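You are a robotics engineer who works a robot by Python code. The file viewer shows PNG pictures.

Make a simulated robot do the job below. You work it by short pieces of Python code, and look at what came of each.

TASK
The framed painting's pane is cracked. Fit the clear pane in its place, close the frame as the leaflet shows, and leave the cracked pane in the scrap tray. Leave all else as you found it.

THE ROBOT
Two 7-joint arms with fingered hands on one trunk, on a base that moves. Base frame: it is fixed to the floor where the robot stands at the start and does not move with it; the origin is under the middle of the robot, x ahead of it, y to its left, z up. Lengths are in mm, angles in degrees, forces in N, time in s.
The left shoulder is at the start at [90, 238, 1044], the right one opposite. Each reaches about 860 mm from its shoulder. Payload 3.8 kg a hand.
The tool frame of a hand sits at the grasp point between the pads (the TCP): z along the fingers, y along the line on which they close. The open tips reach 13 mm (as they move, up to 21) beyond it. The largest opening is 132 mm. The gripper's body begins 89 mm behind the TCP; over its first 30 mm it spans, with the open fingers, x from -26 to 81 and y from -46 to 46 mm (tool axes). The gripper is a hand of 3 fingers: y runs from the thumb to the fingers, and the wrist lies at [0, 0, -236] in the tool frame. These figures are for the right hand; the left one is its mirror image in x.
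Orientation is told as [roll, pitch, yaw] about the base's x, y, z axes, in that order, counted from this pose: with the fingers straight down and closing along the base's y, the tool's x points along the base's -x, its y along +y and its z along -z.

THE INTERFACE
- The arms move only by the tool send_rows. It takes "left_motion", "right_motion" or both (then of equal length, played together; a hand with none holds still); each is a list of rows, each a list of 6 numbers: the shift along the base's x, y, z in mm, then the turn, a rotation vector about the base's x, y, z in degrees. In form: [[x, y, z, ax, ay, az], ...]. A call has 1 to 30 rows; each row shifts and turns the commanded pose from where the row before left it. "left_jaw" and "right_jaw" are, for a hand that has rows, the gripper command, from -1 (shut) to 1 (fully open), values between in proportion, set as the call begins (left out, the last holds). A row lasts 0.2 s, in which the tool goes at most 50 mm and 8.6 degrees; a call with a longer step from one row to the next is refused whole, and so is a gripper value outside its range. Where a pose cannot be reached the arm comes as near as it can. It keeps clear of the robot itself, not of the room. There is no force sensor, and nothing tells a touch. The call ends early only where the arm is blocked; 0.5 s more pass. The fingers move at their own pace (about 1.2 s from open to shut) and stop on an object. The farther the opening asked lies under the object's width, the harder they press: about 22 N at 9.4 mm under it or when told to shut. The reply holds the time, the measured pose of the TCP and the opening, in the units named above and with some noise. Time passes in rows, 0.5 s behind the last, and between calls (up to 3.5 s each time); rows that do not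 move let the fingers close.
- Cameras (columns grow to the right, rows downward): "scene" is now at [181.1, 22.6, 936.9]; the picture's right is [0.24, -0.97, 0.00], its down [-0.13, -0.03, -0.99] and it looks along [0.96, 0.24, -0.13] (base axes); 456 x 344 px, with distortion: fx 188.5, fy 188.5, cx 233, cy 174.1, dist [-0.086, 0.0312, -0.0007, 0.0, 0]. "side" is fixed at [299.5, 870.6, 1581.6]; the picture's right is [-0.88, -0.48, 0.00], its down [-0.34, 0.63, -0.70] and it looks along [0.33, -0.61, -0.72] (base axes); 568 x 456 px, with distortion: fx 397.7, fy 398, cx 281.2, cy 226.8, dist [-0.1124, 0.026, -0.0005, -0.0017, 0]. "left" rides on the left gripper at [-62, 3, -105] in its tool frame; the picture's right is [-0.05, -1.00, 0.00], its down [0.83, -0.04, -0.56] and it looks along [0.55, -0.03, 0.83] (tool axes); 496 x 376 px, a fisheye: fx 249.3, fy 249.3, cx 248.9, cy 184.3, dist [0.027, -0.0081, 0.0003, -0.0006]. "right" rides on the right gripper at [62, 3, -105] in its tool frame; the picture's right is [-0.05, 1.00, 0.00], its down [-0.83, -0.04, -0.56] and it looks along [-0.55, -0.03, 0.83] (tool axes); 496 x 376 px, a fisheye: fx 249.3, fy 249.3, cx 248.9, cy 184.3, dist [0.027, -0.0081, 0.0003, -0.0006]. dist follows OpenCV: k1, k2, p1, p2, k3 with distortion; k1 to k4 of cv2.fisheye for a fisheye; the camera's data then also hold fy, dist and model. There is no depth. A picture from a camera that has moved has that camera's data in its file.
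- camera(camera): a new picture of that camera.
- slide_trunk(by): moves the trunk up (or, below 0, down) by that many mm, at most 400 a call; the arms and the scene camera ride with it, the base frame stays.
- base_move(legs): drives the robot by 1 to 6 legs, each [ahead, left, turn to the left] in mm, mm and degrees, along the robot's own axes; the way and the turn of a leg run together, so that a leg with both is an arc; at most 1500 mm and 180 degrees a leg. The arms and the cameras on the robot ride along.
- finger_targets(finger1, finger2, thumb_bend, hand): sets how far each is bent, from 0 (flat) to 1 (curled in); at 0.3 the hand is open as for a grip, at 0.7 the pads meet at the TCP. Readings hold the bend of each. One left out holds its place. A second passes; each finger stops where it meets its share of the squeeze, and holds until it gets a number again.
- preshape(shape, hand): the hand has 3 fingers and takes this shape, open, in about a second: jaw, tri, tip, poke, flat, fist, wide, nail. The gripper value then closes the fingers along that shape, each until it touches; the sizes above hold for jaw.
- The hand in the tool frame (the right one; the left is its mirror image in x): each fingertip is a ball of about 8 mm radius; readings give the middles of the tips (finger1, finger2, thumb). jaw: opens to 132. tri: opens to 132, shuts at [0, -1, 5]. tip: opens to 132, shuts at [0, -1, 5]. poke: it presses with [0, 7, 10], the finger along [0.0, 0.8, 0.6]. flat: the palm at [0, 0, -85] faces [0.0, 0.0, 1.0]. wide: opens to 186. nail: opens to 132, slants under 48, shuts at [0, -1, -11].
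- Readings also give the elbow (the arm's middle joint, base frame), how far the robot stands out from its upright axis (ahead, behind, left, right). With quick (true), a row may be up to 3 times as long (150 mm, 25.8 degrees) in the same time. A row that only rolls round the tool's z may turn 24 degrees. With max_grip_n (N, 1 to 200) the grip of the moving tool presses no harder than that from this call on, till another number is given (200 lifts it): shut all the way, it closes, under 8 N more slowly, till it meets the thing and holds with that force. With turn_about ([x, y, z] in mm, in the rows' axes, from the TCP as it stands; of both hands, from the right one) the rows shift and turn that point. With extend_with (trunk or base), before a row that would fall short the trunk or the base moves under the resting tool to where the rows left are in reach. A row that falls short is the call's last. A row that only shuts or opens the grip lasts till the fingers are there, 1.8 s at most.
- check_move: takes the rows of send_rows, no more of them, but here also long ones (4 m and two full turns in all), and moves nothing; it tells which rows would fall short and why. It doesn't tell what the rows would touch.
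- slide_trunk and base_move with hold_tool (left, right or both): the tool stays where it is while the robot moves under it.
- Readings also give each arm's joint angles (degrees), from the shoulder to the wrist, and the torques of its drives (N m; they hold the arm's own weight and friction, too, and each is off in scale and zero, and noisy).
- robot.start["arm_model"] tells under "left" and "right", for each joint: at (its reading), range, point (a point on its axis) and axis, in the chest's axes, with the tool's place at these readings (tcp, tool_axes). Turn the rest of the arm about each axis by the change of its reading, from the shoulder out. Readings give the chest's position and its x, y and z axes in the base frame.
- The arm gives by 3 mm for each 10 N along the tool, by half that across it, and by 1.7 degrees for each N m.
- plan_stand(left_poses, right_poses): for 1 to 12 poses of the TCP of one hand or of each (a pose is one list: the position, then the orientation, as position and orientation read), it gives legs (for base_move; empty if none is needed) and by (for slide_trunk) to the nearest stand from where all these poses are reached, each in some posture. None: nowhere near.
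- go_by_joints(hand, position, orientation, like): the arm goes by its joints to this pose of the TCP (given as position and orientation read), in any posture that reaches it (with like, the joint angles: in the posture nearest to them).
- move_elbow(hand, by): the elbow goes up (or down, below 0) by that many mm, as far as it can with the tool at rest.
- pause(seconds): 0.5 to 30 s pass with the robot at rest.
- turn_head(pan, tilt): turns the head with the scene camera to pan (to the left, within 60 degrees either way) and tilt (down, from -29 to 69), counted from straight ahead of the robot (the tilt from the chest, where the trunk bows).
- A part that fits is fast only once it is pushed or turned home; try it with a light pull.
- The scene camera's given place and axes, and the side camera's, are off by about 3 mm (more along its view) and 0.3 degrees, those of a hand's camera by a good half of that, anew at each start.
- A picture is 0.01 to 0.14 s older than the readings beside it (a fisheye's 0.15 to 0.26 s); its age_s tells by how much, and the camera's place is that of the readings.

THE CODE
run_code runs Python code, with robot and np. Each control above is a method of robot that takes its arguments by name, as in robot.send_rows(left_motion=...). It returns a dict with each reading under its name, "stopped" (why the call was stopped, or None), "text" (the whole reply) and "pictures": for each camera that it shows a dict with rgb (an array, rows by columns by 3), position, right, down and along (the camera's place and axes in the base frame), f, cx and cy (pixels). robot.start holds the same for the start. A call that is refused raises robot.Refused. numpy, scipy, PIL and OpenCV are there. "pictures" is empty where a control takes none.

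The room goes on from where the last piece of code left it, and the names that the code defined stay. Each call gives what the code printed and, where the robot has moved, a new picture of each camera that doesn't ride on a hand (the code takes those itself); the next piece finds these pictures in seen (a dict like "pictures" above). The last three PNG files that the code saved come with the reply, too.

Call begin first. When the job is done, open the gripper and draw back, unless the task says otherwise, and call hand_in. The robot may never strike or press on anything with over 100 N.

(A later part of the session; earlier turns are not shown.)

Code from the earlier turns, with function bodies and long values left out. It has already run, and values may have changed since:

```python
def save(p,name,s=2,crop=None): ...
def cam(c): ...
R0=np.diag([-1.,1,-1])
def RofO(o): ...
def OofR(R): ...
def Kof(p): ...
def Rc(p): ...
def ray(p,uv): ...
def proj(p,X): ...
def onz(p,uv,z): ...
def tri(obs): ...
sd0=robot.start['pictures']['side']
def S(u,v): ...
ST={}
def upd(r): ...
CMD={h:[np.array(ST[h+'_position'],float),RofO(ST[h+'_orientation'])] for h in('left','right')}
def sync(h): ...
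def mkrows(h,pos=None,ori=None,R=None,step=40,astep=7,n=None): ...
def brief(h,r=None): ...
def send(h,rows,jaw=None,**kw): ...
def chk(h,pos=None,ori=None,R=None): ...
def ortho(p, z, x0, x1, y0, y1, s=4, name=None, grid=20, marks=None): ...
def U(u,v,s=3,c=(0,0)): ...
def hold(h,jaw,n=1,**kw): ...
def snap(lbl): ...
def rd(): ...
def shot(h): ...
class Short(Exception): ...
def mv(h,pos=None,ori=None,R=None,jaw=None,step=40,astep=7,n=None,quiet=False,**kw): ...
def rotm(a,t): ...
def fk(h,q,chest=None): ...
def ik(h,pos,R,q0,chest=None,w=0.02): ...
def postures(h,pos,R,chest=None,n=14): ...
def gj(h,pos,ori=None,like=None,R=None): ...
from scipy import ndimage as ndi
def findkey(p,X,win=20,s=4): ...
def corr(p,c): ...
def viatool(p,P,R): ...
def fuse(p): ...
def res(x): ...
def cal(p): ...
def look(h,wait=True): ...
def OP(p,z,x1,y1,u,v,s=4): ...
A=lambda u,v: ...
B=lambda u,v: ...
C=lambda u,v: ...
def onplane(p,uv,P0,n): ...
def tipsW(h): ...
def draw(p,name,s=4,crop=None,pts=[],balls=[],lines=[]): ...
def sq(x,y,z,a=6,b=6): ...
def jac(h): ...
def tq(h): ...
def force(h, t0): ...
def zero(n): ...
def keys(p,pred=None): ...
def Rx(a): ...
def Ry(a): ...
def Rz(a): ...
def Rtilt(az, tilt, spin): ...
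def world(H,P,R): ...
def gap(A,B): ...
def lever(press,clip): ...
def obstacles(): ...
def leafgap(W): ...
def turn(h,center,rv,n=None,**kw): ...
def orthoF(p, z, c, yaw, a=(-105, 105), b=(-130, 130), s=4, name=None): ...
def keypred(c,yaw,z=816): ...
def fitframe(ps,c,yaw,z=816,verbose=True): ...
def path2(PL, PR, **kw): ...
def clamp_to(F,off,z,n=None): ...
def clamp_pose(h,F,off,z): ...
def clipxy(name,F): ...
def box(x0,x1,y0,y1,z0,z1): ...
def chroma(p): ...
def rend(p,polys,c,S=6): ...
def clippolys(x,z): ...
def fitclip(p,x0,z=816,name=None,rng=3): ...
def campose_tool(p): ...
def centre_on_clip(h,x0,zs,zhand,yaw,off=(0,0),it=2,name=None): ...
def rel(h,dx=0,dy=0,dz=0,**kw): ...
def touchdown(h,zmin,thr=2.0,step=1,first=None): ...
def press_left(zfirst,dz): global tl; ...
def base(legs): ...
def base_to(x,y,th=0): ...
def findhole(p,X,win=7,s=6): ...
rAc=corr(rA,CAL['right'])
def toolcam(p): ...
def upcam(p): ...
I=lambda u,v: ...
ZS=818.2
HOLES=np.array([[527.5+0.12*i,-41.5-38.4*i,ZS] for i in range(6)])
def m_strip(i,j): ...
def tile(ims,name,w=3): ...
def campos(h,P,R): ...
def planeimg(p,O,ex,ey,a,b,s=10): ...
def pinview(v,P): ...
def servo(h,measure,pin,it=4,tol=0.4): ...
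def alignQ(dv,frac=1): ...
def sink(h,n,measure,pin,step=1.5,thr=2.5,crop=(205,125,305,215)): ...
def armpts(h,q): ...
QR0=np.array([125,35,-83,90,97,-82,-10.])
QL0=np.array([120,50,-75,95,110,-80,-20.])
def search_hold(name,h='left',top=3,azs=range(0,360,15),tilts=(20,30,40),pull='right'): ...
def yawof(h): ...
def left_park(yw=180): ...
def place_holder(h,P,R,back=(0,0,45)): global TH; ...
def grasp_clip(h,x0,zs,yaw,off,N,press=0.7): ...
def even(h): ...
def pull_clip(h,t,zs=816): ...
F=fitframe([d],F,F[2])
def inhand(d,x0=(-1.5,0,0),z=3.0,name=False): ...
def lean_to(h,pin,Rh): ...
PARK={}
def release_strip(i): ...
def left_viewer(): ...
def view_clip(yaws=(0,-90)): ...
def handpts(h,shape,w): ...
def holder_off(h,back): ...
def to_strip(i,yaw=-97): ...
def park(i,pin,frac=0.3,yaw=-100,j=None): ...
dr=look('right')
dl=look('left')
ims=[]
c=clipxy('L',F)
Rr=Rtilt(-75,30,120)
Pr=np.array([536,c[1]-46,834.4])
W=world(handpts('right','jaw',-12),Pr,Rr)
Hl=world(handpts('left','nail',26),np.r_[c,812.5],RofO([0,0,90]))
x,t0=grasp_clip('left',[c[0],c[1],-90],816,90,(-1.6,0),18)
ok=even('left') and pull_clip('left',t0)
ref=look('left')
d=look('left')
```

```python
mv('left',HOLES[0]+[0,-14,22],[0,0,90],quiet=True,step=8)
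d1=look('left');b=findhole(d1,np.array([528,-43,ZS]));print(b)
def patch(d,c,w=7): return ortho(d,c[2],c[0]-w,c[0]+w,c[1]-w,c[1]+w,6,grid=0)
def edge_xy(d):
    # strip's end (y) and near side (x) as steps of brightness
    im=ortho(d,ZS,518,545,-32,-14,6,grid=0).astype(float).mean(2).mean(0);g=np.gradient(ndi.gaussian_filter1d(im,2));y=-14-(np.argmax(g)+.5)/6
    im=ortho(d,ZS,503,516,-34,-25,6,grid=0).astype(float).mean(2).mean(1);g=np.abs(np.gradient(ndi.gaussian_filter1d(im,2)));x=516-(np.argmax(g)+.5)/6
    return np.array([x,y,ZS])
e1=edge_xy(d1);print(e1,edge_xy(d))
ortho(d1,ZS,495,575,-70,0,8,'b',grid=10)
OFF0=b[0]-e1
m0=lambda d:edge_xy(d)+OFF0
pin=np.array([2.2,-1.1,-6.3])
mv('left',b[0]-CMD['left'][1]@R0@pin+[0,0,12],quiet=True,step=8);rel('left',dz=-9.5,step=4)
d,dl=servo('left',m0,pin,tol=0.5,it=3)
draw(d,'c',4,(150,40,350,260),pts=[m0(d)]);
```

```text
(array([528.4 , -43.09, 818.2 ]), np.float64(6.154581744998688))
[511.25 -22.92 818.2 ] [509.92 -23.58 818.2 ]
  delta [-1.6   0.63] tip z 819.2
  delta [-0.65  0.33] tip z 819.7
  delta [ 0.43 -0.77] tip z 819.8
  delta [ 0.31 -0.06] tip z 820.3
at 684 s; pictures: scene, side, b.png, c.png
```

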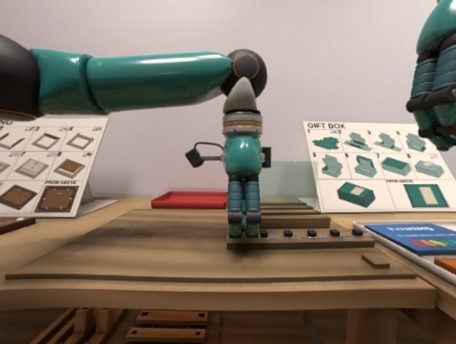

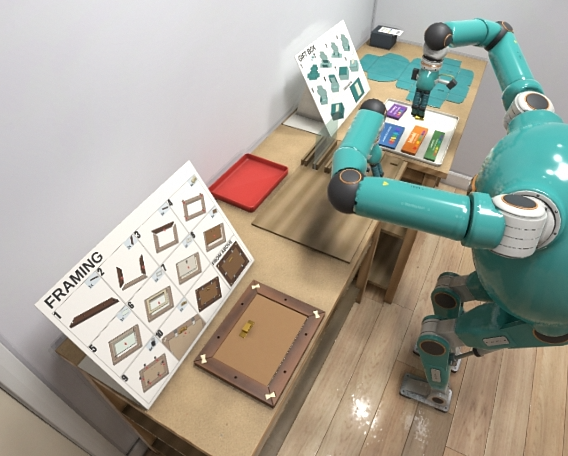

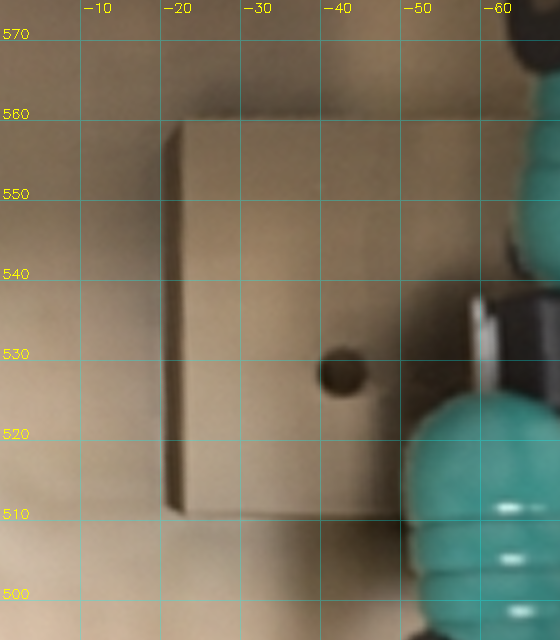

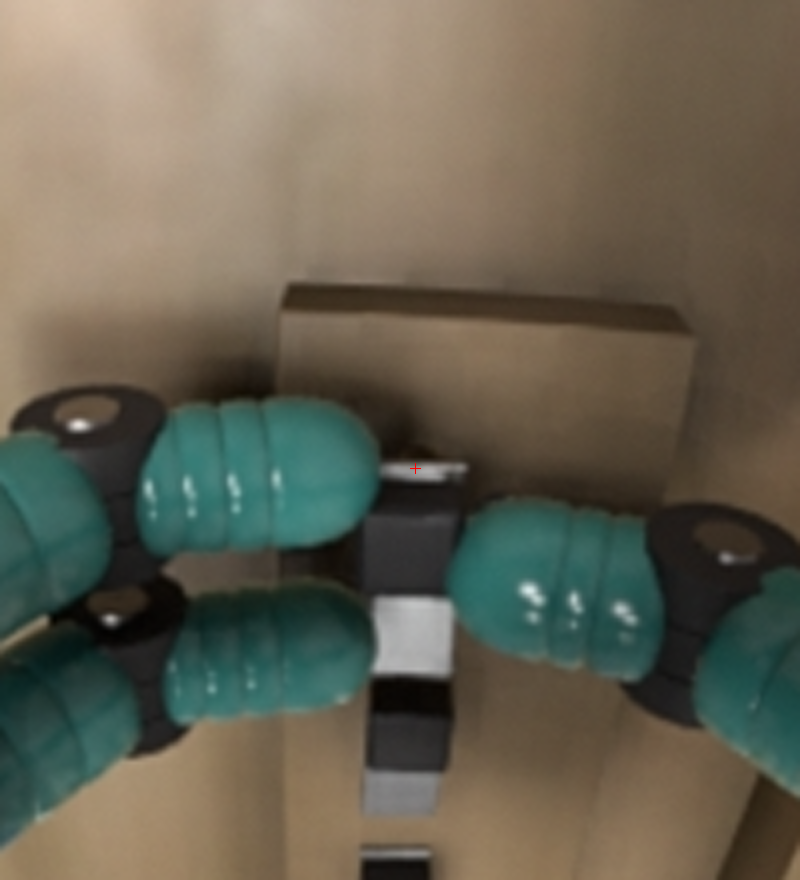

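```python
tip,f=sink('left',7,m0,pin,thr=3.5,crop=(205,130,305,220))
if tip[2]<ZS-4:
    hold('left',-0.6,4);rel('left',dz=14,step=5)
    d=look('left');x,e,im=fitclip(d,[528.4,-43,-90],ZS);print(x,e);PARK[0]=x
    rel('left',dz=60);
    mv('left',[540,-100,960],[0,0,180],jaw=1,quiet=True,astep=8);hold('left',1,3)
    dA=look('left');save(dA,'b',2.5)
```

```text
cmd 825.5 tipz 818.4 f [ 0.59 -0.97 -1.52] w 6.3 dl [ 0.43  0.42 -0.19]
  cmd 824.0 tipz 817.7 f [ 0.59 -1.13 -0.7 ] w 6.9 dl [0.22 0.33 0.48]
  cmd 822.5 tipz 815.7 f [ 0.11 -0.67 -0.66] w 6.9 dl [0.35 0.71 2.47]
  cmd 821.0 tipz 814.4 f [ 0.18  0.73 -0.08] w 7.0 dl [-0.63  0.57  3.8 ]
  cmd 819.5 tipz 812.7 f [ 0.03 -0.45 -0.82] w 7.0 dl [-5.61 -0.33  5.51]
  cmd 818.0 tipz 811.4 f [-0.18  1.05 -0.37] w 7.0 dl [-5.31  0.18  6.81]
  cmd 816.5 tipz 811.7 f [ 0.74 -0.66 -3.47] w 7.2 dl [-0.27 -0.38  6.46]
[526.92 -44.64 -89.12] 0.033928144137850016
at 695 s; pictures: scene, side, a.png, b.png
```

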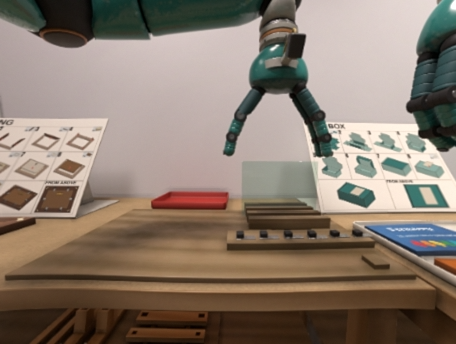

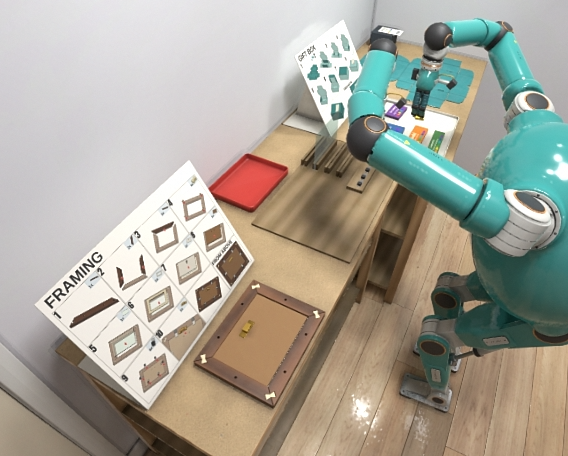

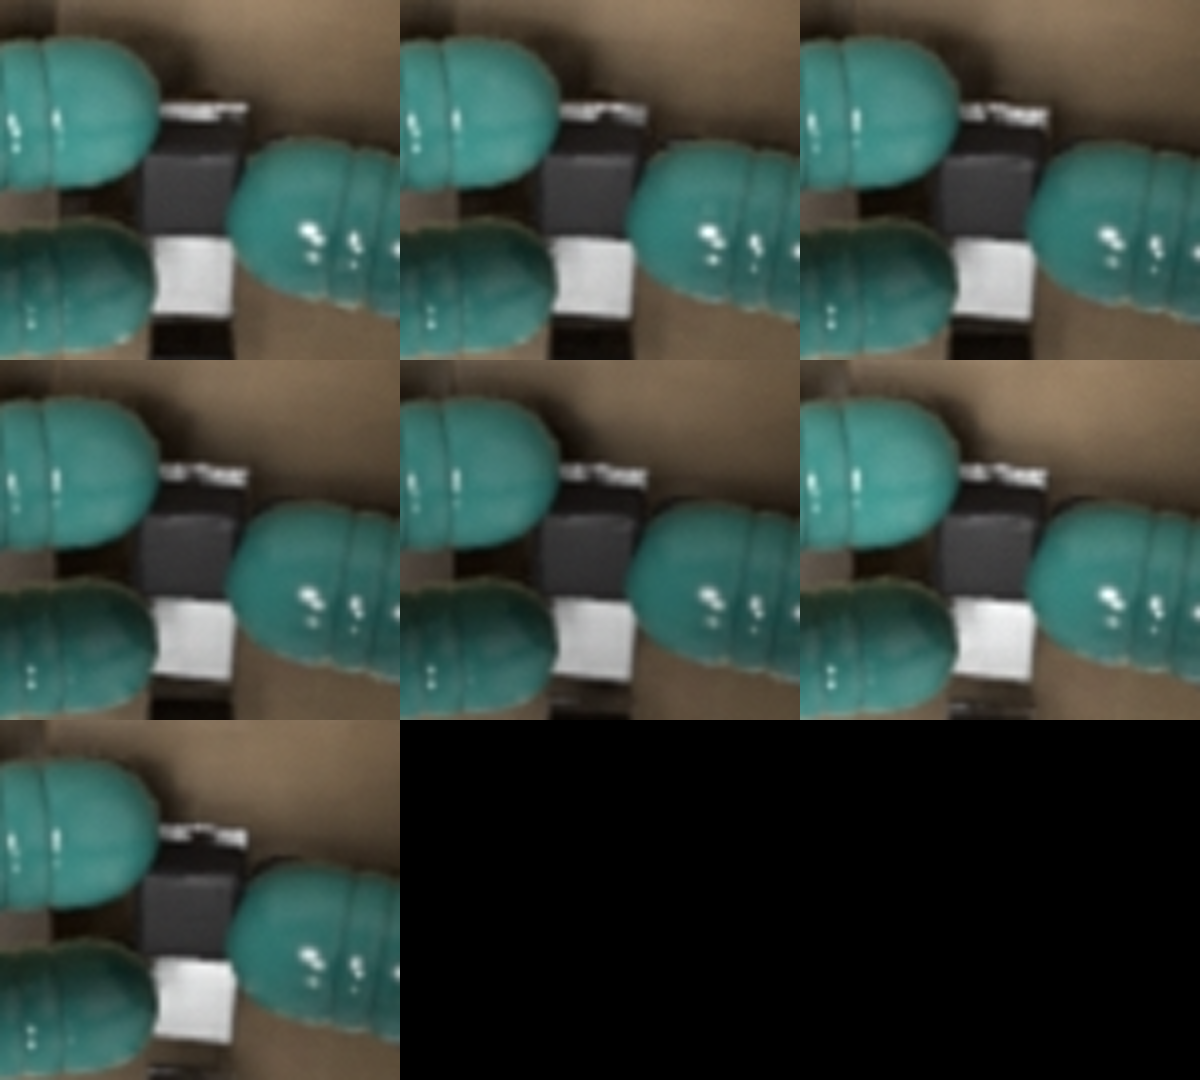

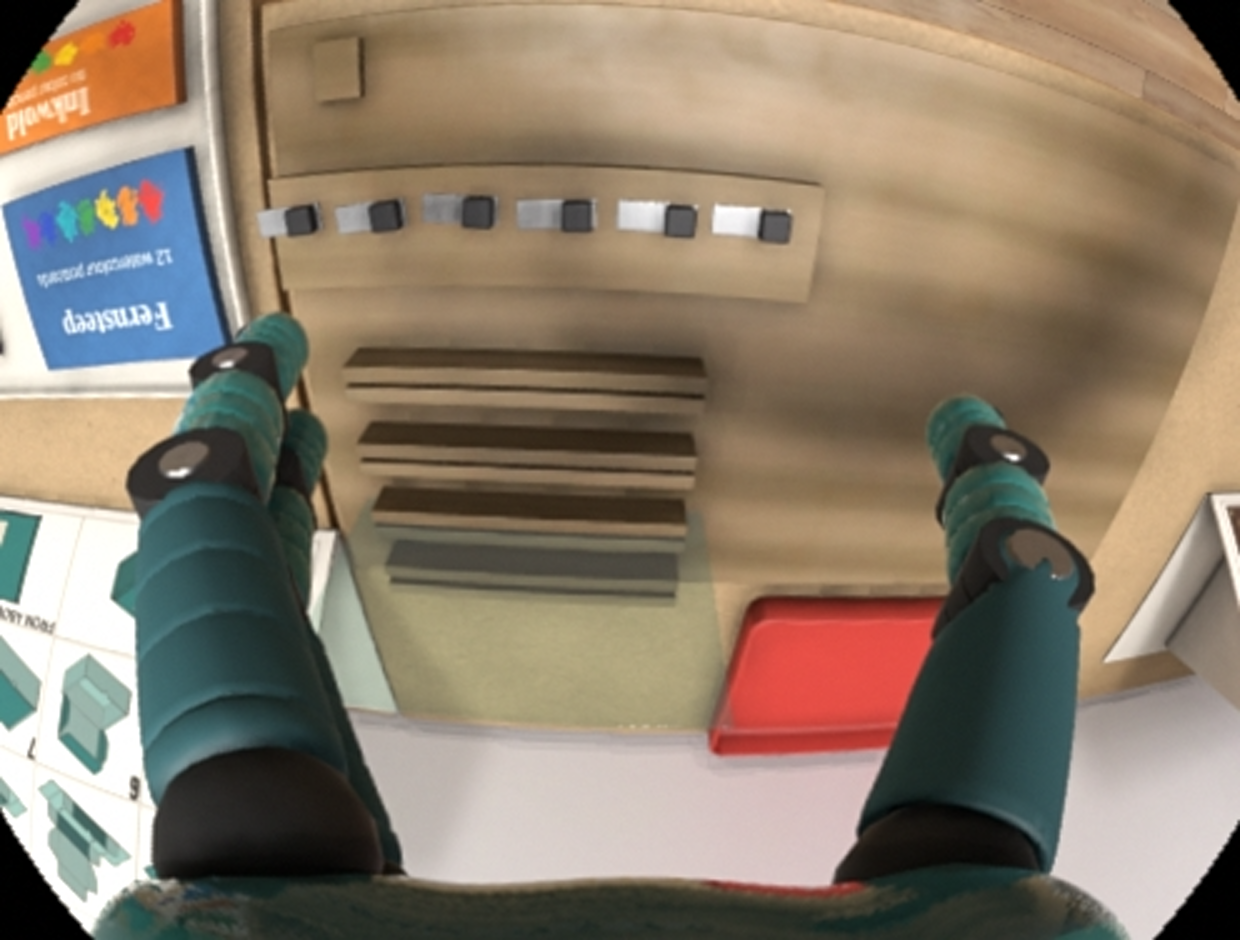

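```python
mv('left',[640,-60,1010],[0,0,140],quiet=True);dB=look('left')
mv('left',[680,60,960],[0,0,180],quiet=True);dC=look('left')
mv('left',[640,120,940],[0,0,240],quiet=True);dD=look('left')
save(dB,'a',2.5);save(dC,'b',2.5);save(dD,'c',2.5)
mv('left',[470,220,960],[0,0,180],quiet=True)
```

```text
at 704 s; pictures: scene, side, a.png, b.png, c.png
```

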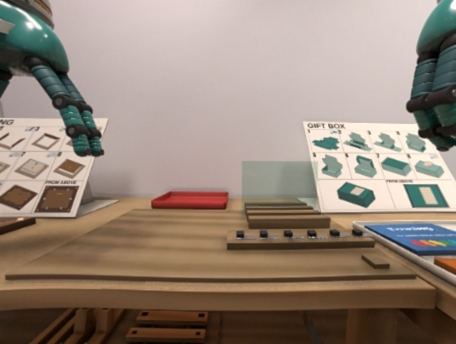

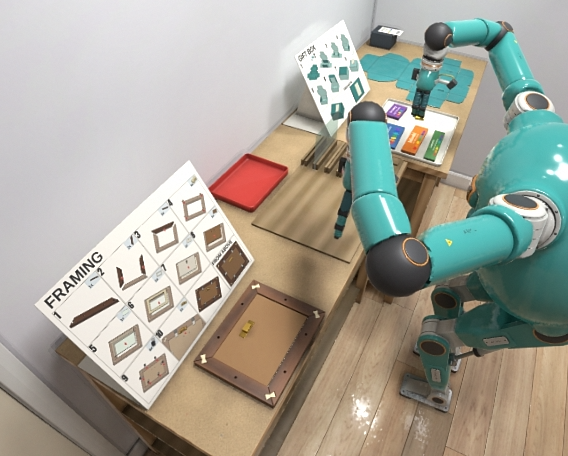

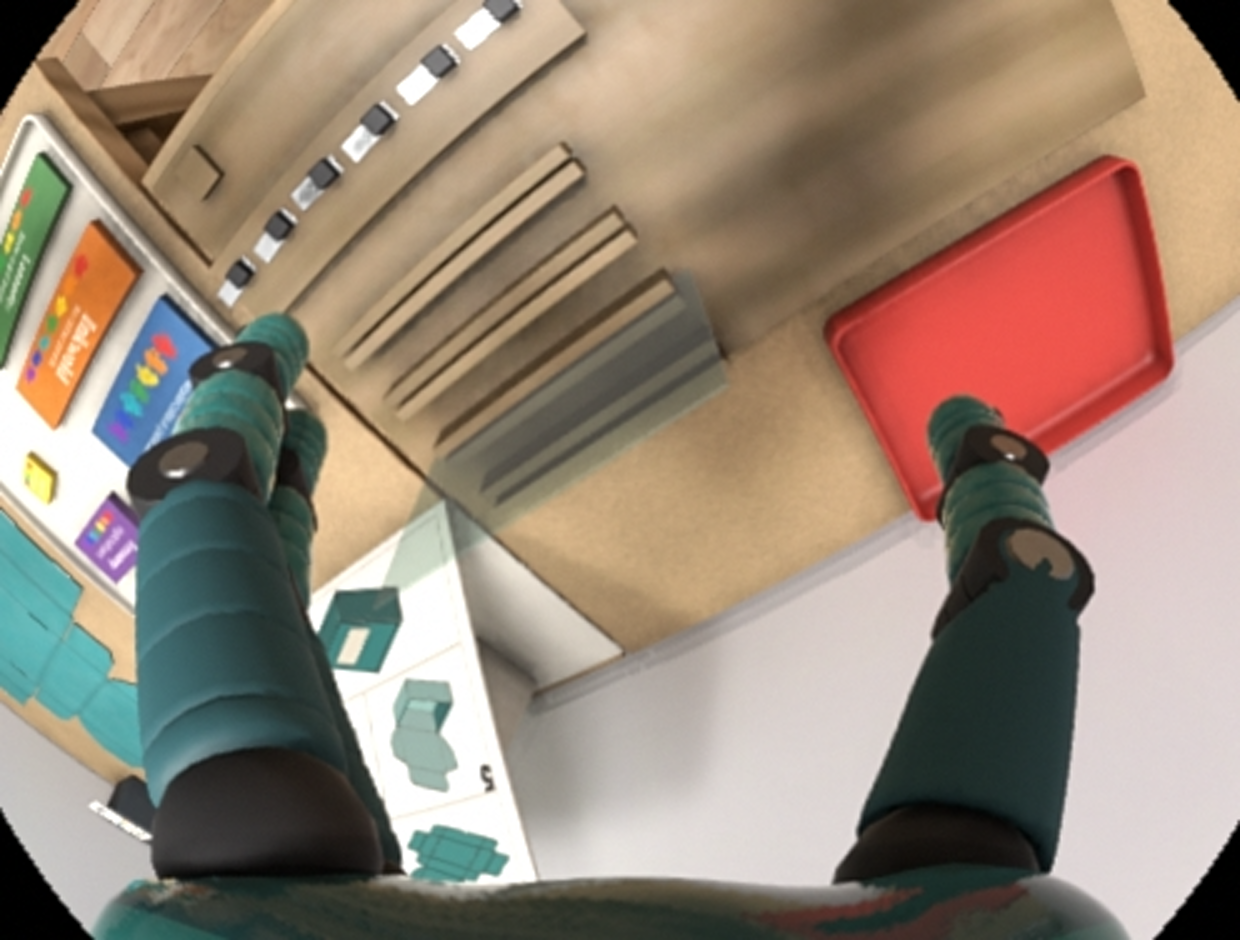

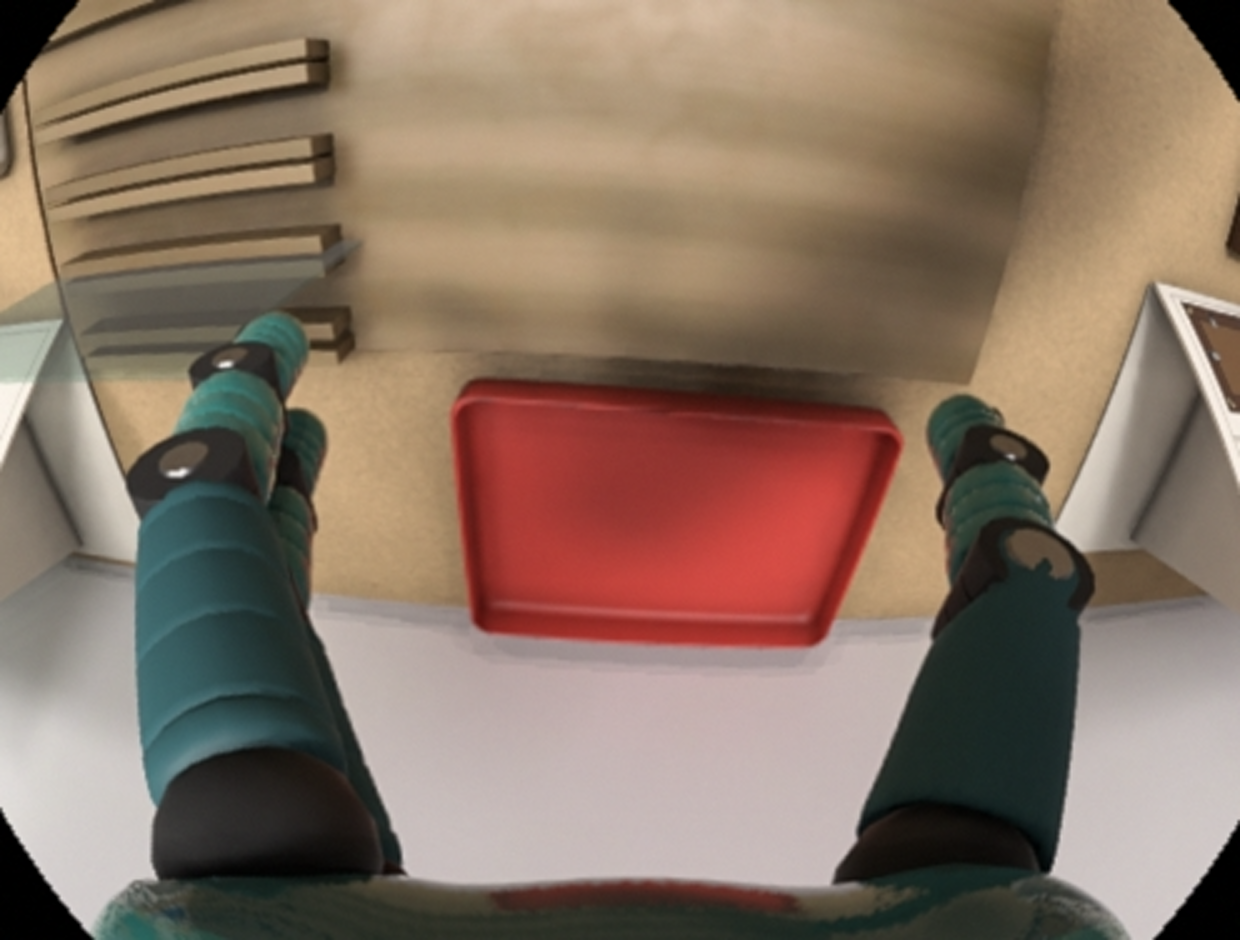

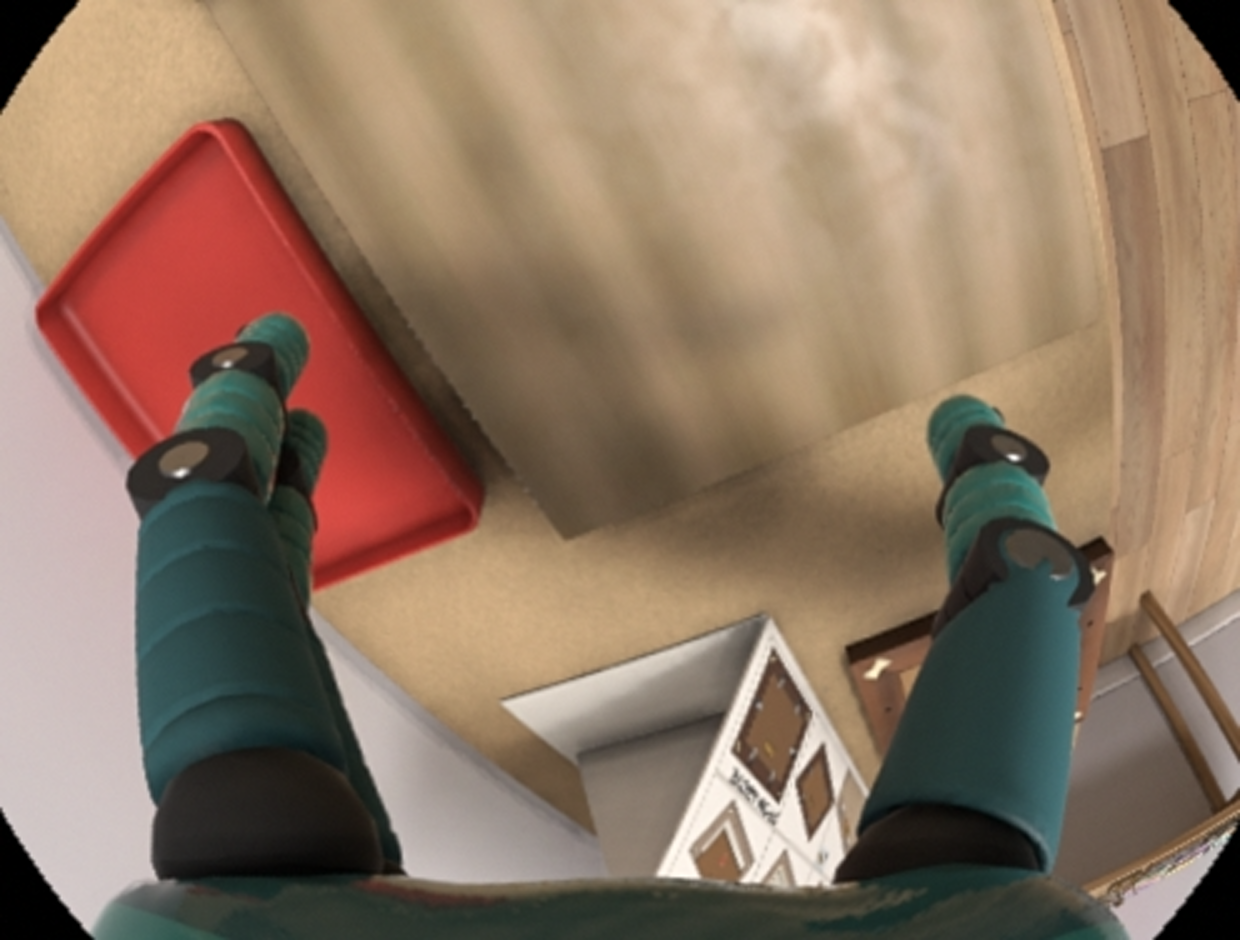

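```python
V=lambda u,v:U(u,v,2.5)
print('pane TL',tri([(dB,V(728,384)),(dA,V(729,731)),(rAc,U(903,679))]))
print('pane BL',tri([(dB,V(690,269)),(dC,V(362,241))]))
print('board FL',tri([(dB,V(1144,96)),(dC,V(970,384)),(dD,V(568,540))]))
print('tray rim NR',tri([(dB,V(830,335)),(dC,V(459,403)),(dD,V(207,127))]))
print('tray rim NL',tri([(dB,V(1130,168)),(dC,V(896,434)),(dD,V(474,522))]))
ortho(dC,820,720,930,-40,230,4,'b')
base_to(30,440)
upd(robot.preshape(shape='jaw',hand='left'))
mv('left',[460,720,950],[0,0,150],quiet=True)
upd(robot.preshape(shape='nail',hand='right'));hold('right',-0.55,7)
mv('right',[500,450,900],[0,0,70],quiet=True)
mv('right',[566,521,850],[0,0,90],quiet=True)
d=look('right');ortho(d,824.5,530,600,480,560,10,'a',grid=5);print(keys(d),campose_tool(d)[0])
```

```text
pane TL (array([681.68, -53.19, 939.05]), [1.0, 1.6, 1.0])
pane BL (array([681.79, -52.41, 809.36]), [0.6, 0.6])
board FL (array([740.4 , 248.57, 792.02]), [0.4, 0.0, 0.4])
tray rim NR (array([753.52, -10.34, 819.21]), [1.8, 0.8, 1.2])
tray rim NL (array([760.53, 198.12, 819.04]), [1.1, 1.6, 0.8])
[34.0, 448.2, 0.2] None []
{2: array([610.6, 626.2])} [565.54 522.23 847.84]
at 720 s; pictures: scene, side, b.png, a.png
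```

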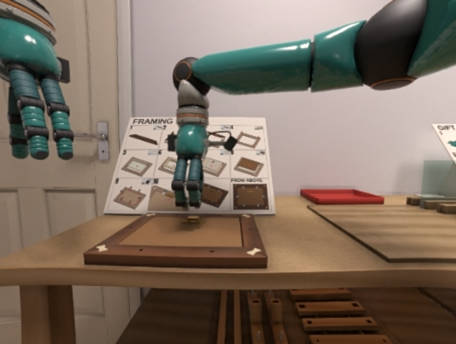

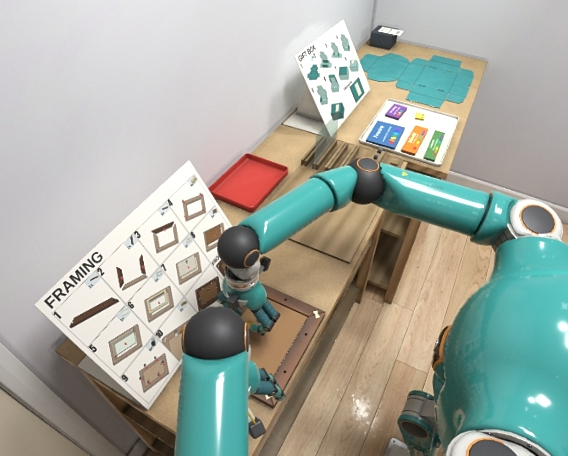

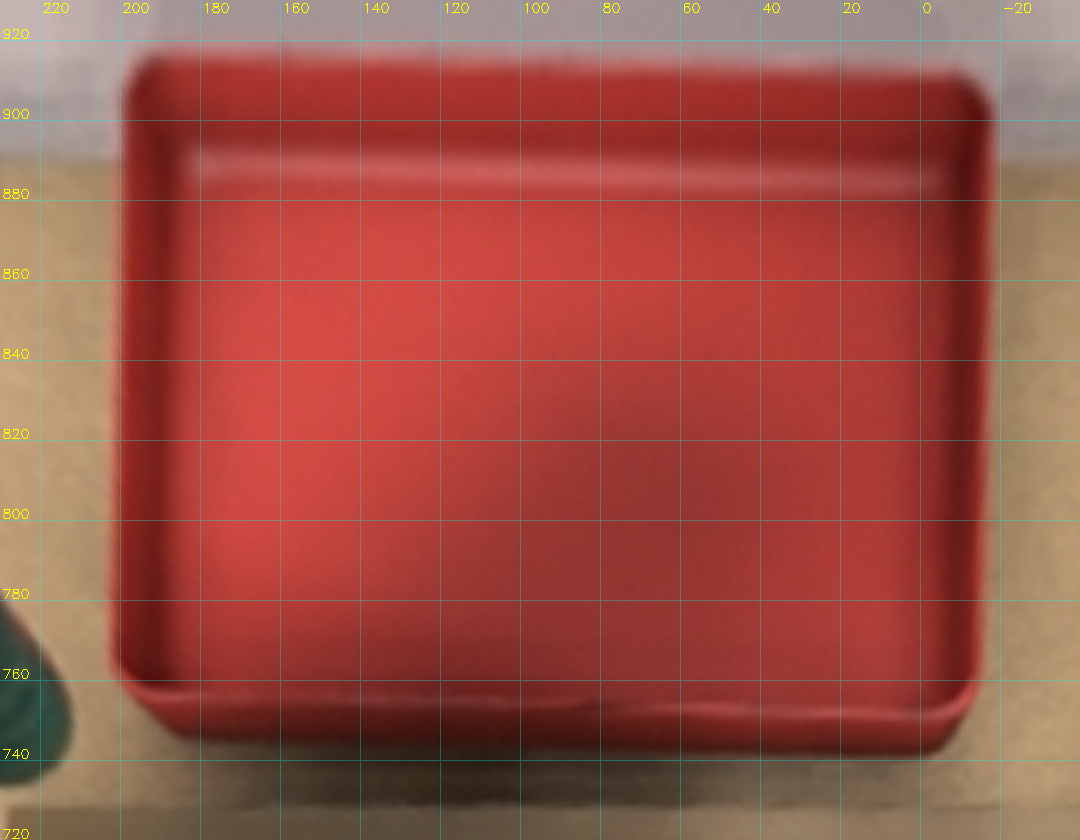

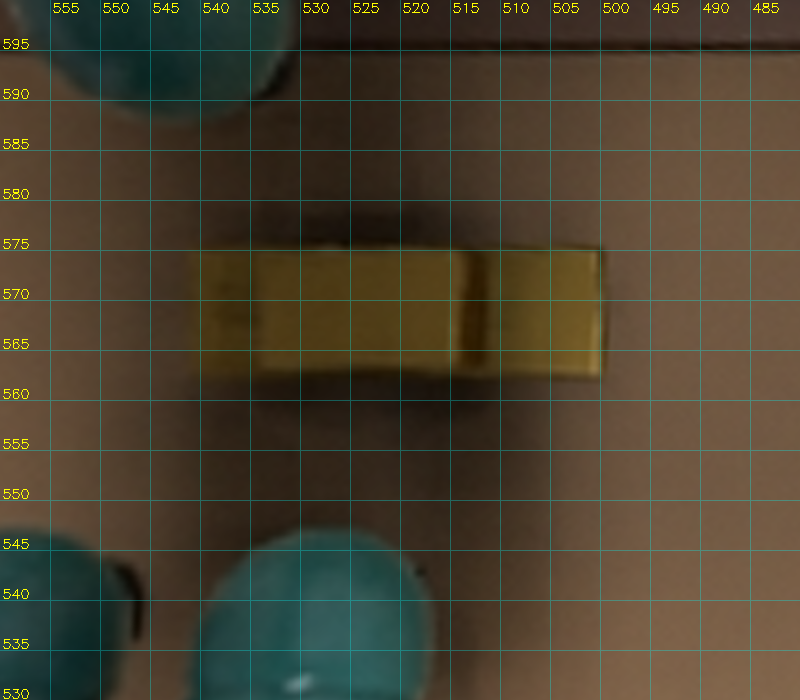

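```python
P,R=campose_tool(d);dl=np.array([569.2+0.8,524.3-0.7])-P[:2]
rel('right',dl[0],dl[1],-26,step=10)
d=look('right');P,R=campose_tool(d);print(P);i1=ortho(d,824.5,545,595,495,555,10,grid=5,marks=[P])
t0=touchdown('right',809,first=CMD['right'][0][2]-5)
rel('right',dz=0.7)
send('right',zero(1),-1,max_grip_n=10);hold('right',-1,2);print(ST['right_width'],ST['right_fingertips'])
ims=[draw(cam('scene'),None,3,(60,170,300,290))]
for i in range(3):
    rel('right',dz=3,step=1.5);print(ST['right_position'],ST['right_width'],force('right',t0));ims.append(draw(cam('scene'),None,3,(60,170,300,290)))
tile(ims,'a',2)
d=look('right');save(d,'b',2.5)
```

```text
[569.96 523.16 822.6 ]
  z 818.0 read 817.2 f -0.7
  z 817.0 read 816.5 f -0.7
  z 816.0 read 814.3 f -0.1
  z 815.0 read 813.8 f -0.8
  z 814.0 read 813.1 f -0.5
  z 813.0 read 812.7 f -2.5
8.2 [[12.0, 11.5, -11.1], [-11.8, 11.1, -10.5], [-0.1, -13.0, -11.9]]
[570.4, 523.8, 813.1] 7.2 [0.67 2.08 1.41]
[571.1, 523.5, 818.4] 7.1 [1.   0.82 1.77]
[570.2, 524.0, 820.8] 7.1 [0.01 0.21 1.41]
at 730 s; pictures: scene, side, a.png, b.png
```

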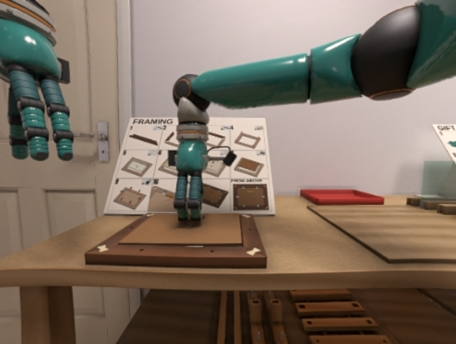

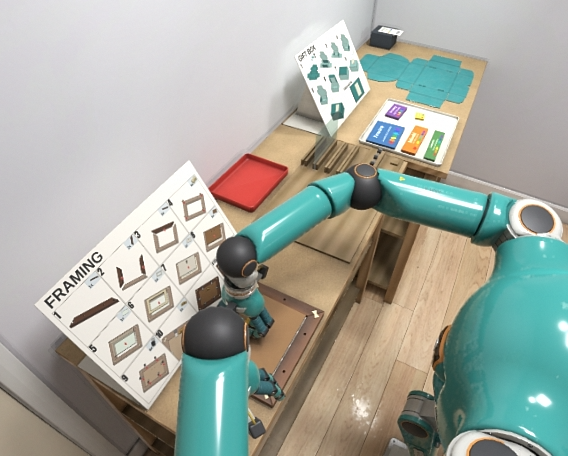

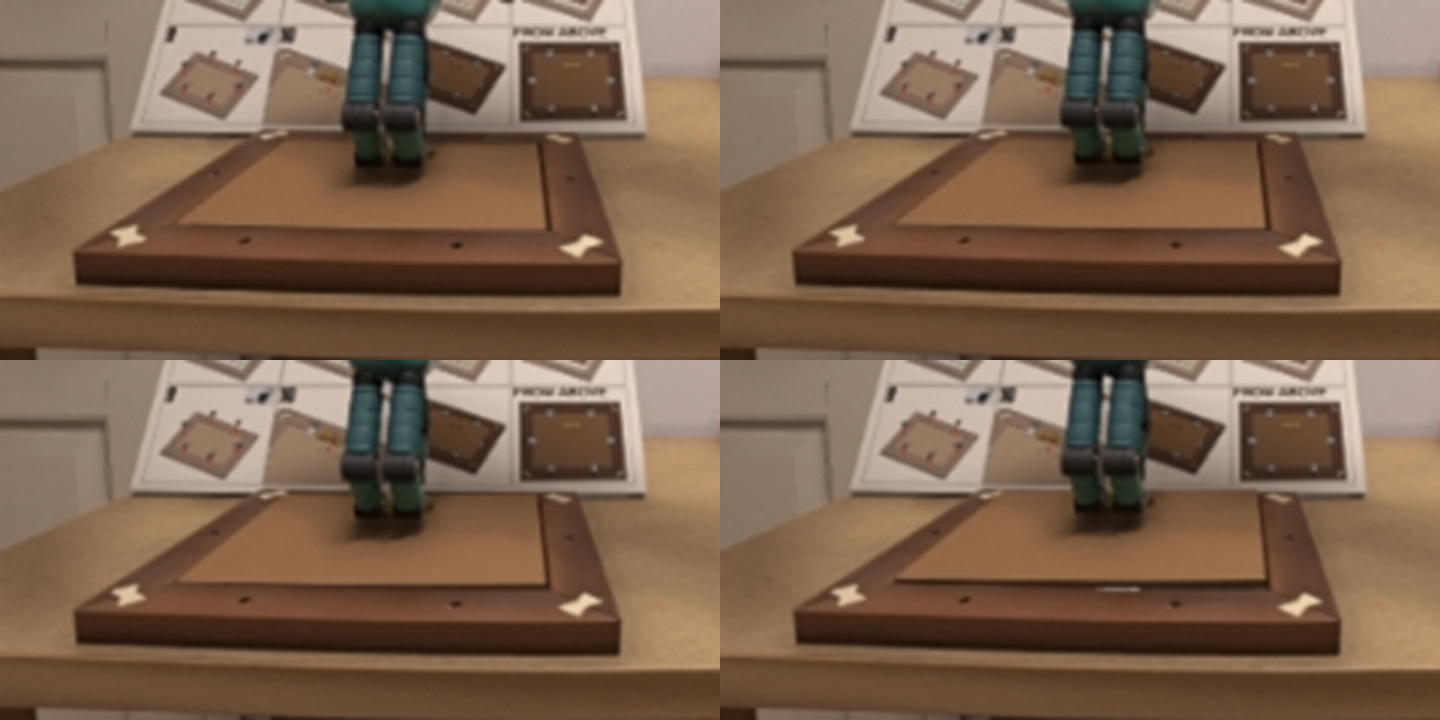

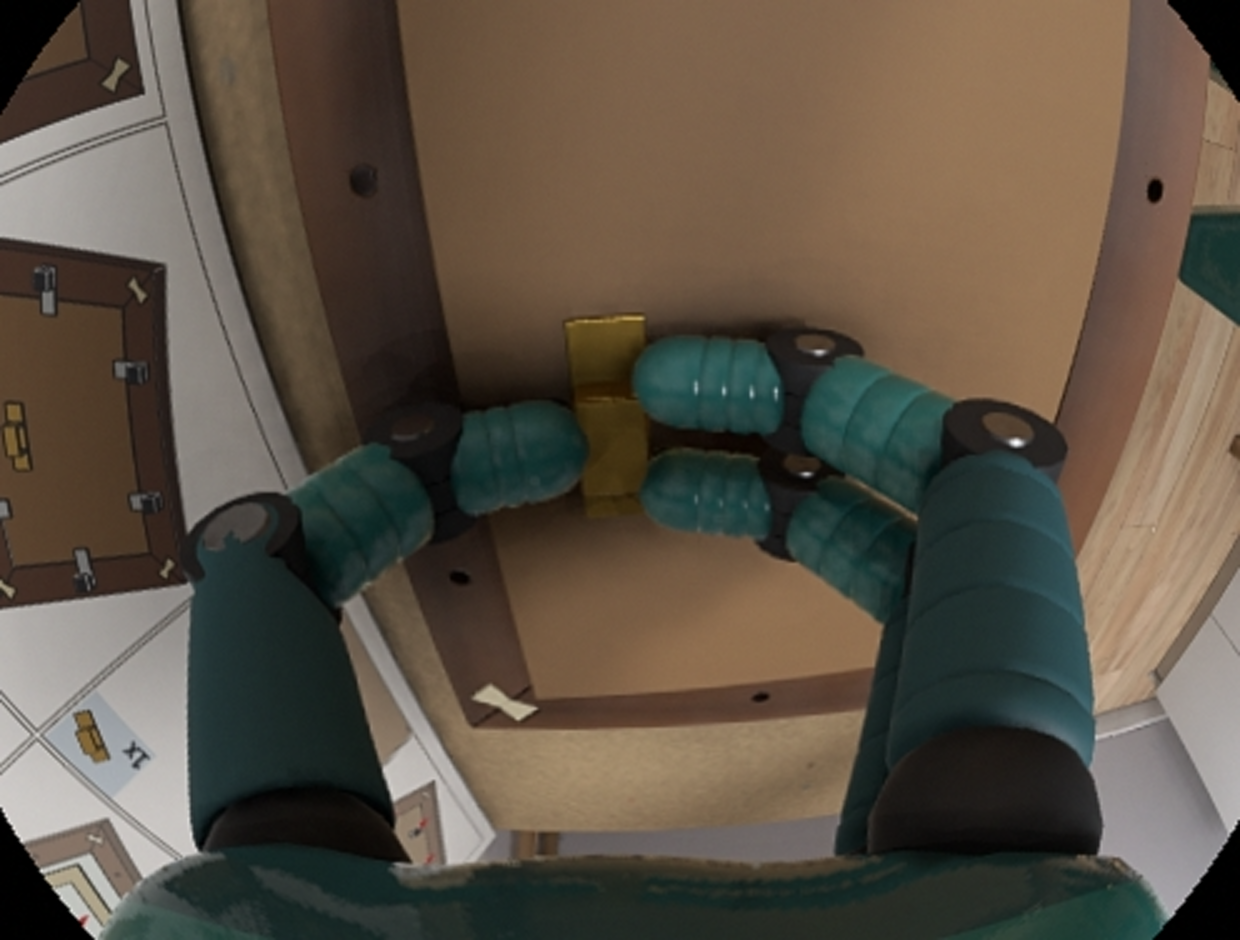

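```python
rel('right',dz=18,step=6)
mv('right',[570,120,840],step=25,quiet=True);mv('right',[680,115,830],step=20,quiet=True)
print(ST['right_width'],ST['right_fingertips'])
mv('right',[680,115,813],step=5,quiet=True)
touchdown('right',800,thr=3,step=1.5)
hold('right',-0.5,3);rel('right',dz=15,step=6)
d=look('right');BACKP=campose_tool(d)[0];ortho(d,809,560,740,0,230,4,'a')
rel('right',dz=50)
mv('right',[500,400,920],[0,0,30],quiet=True,jaw=1);mv('right',[520,520,920],[0,25,0],quiet=True)
d=look('right');F=fitframe([d],F,F[2]);print(keys(d));orthoF(d,816,F,F[2],s=4,name='b');
```

```text
6.9 [[12.1, 9.9, -9.8], [-12.6, 11.5, -10.8], [-0.1, -13.0, -11.9]]
  z 811.5 read 810.5 f 0.2
  z 810.0 read 810.1 f -2.5
  z 808.5 read 810.0 f -4.4
frame [533.37 521.8    0.03] n 4 res [ 0.5  0.8  0.8 -0.8 -0.8 -0.9 -0.6  0.9]
{0: array([454.3, 417.5]), 1: array([453.8, 626.2]), 2: array([612.7, 626.2]), 3: array([612.7, 417.4])}
at 749 s; pictures: scene, side, a.png, b.png
```

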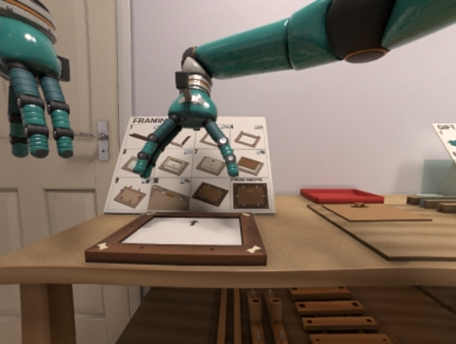

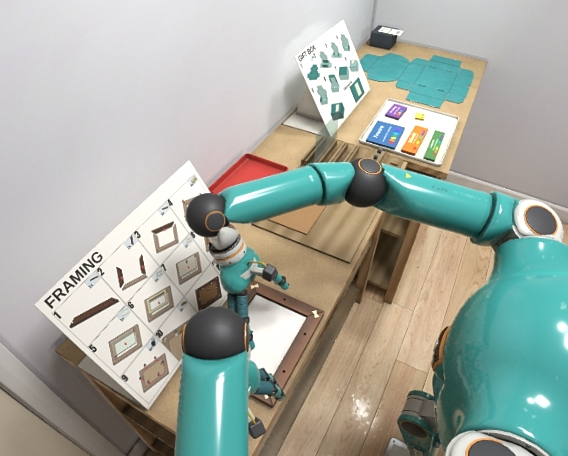

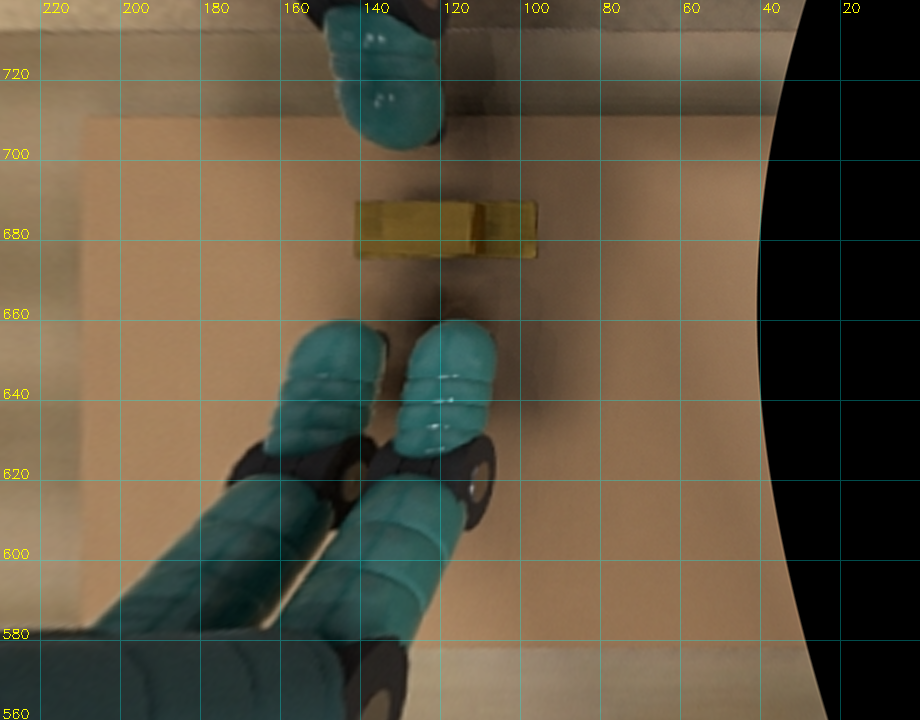

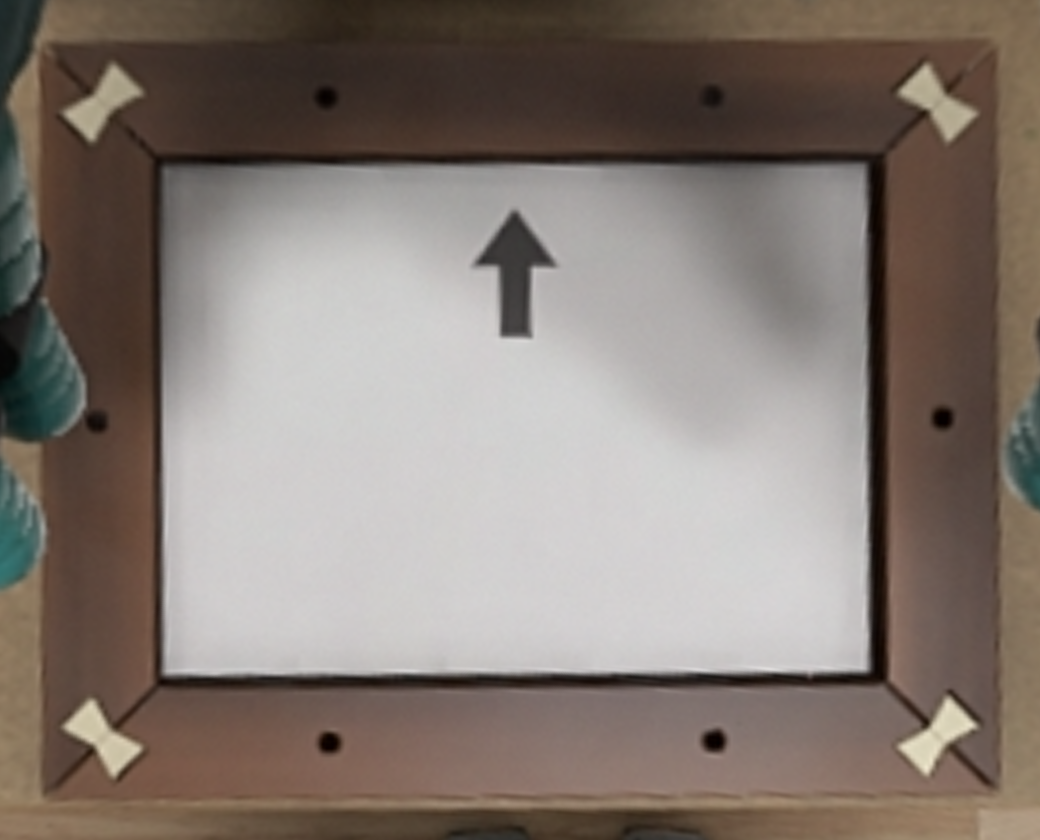

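```python
mv('right',[495,500,880],[0,0,0],quiet=True);d=look('right')
F=fitframe([d],F,F[2]);ortho(d,800.5,405,465,330,710,3.5,'a',grid=10)
sd3=cam('side');print(keys(sd0),keys(sd3))
mv('right',[400,330,930],[0,0,0],quiet=True)
upd(robot.turn_head(pan=5,tilt=30));save(cam('scene'),'b',2.5)
```

```text
frame [533.77 522.51   0.17] n 3 res [-0.1  0.1  0.3 -0.4 -0.1  0.3]
{0: array([455.3, 416.9]), 1: array([455.8, 624.5]), 2: array([613.5, 623.9]), 3: array([613.2, 416.2])} {0: array([460.1, 417.4])}
at 753 s; pictures: scene, side, a.png, b.png
```

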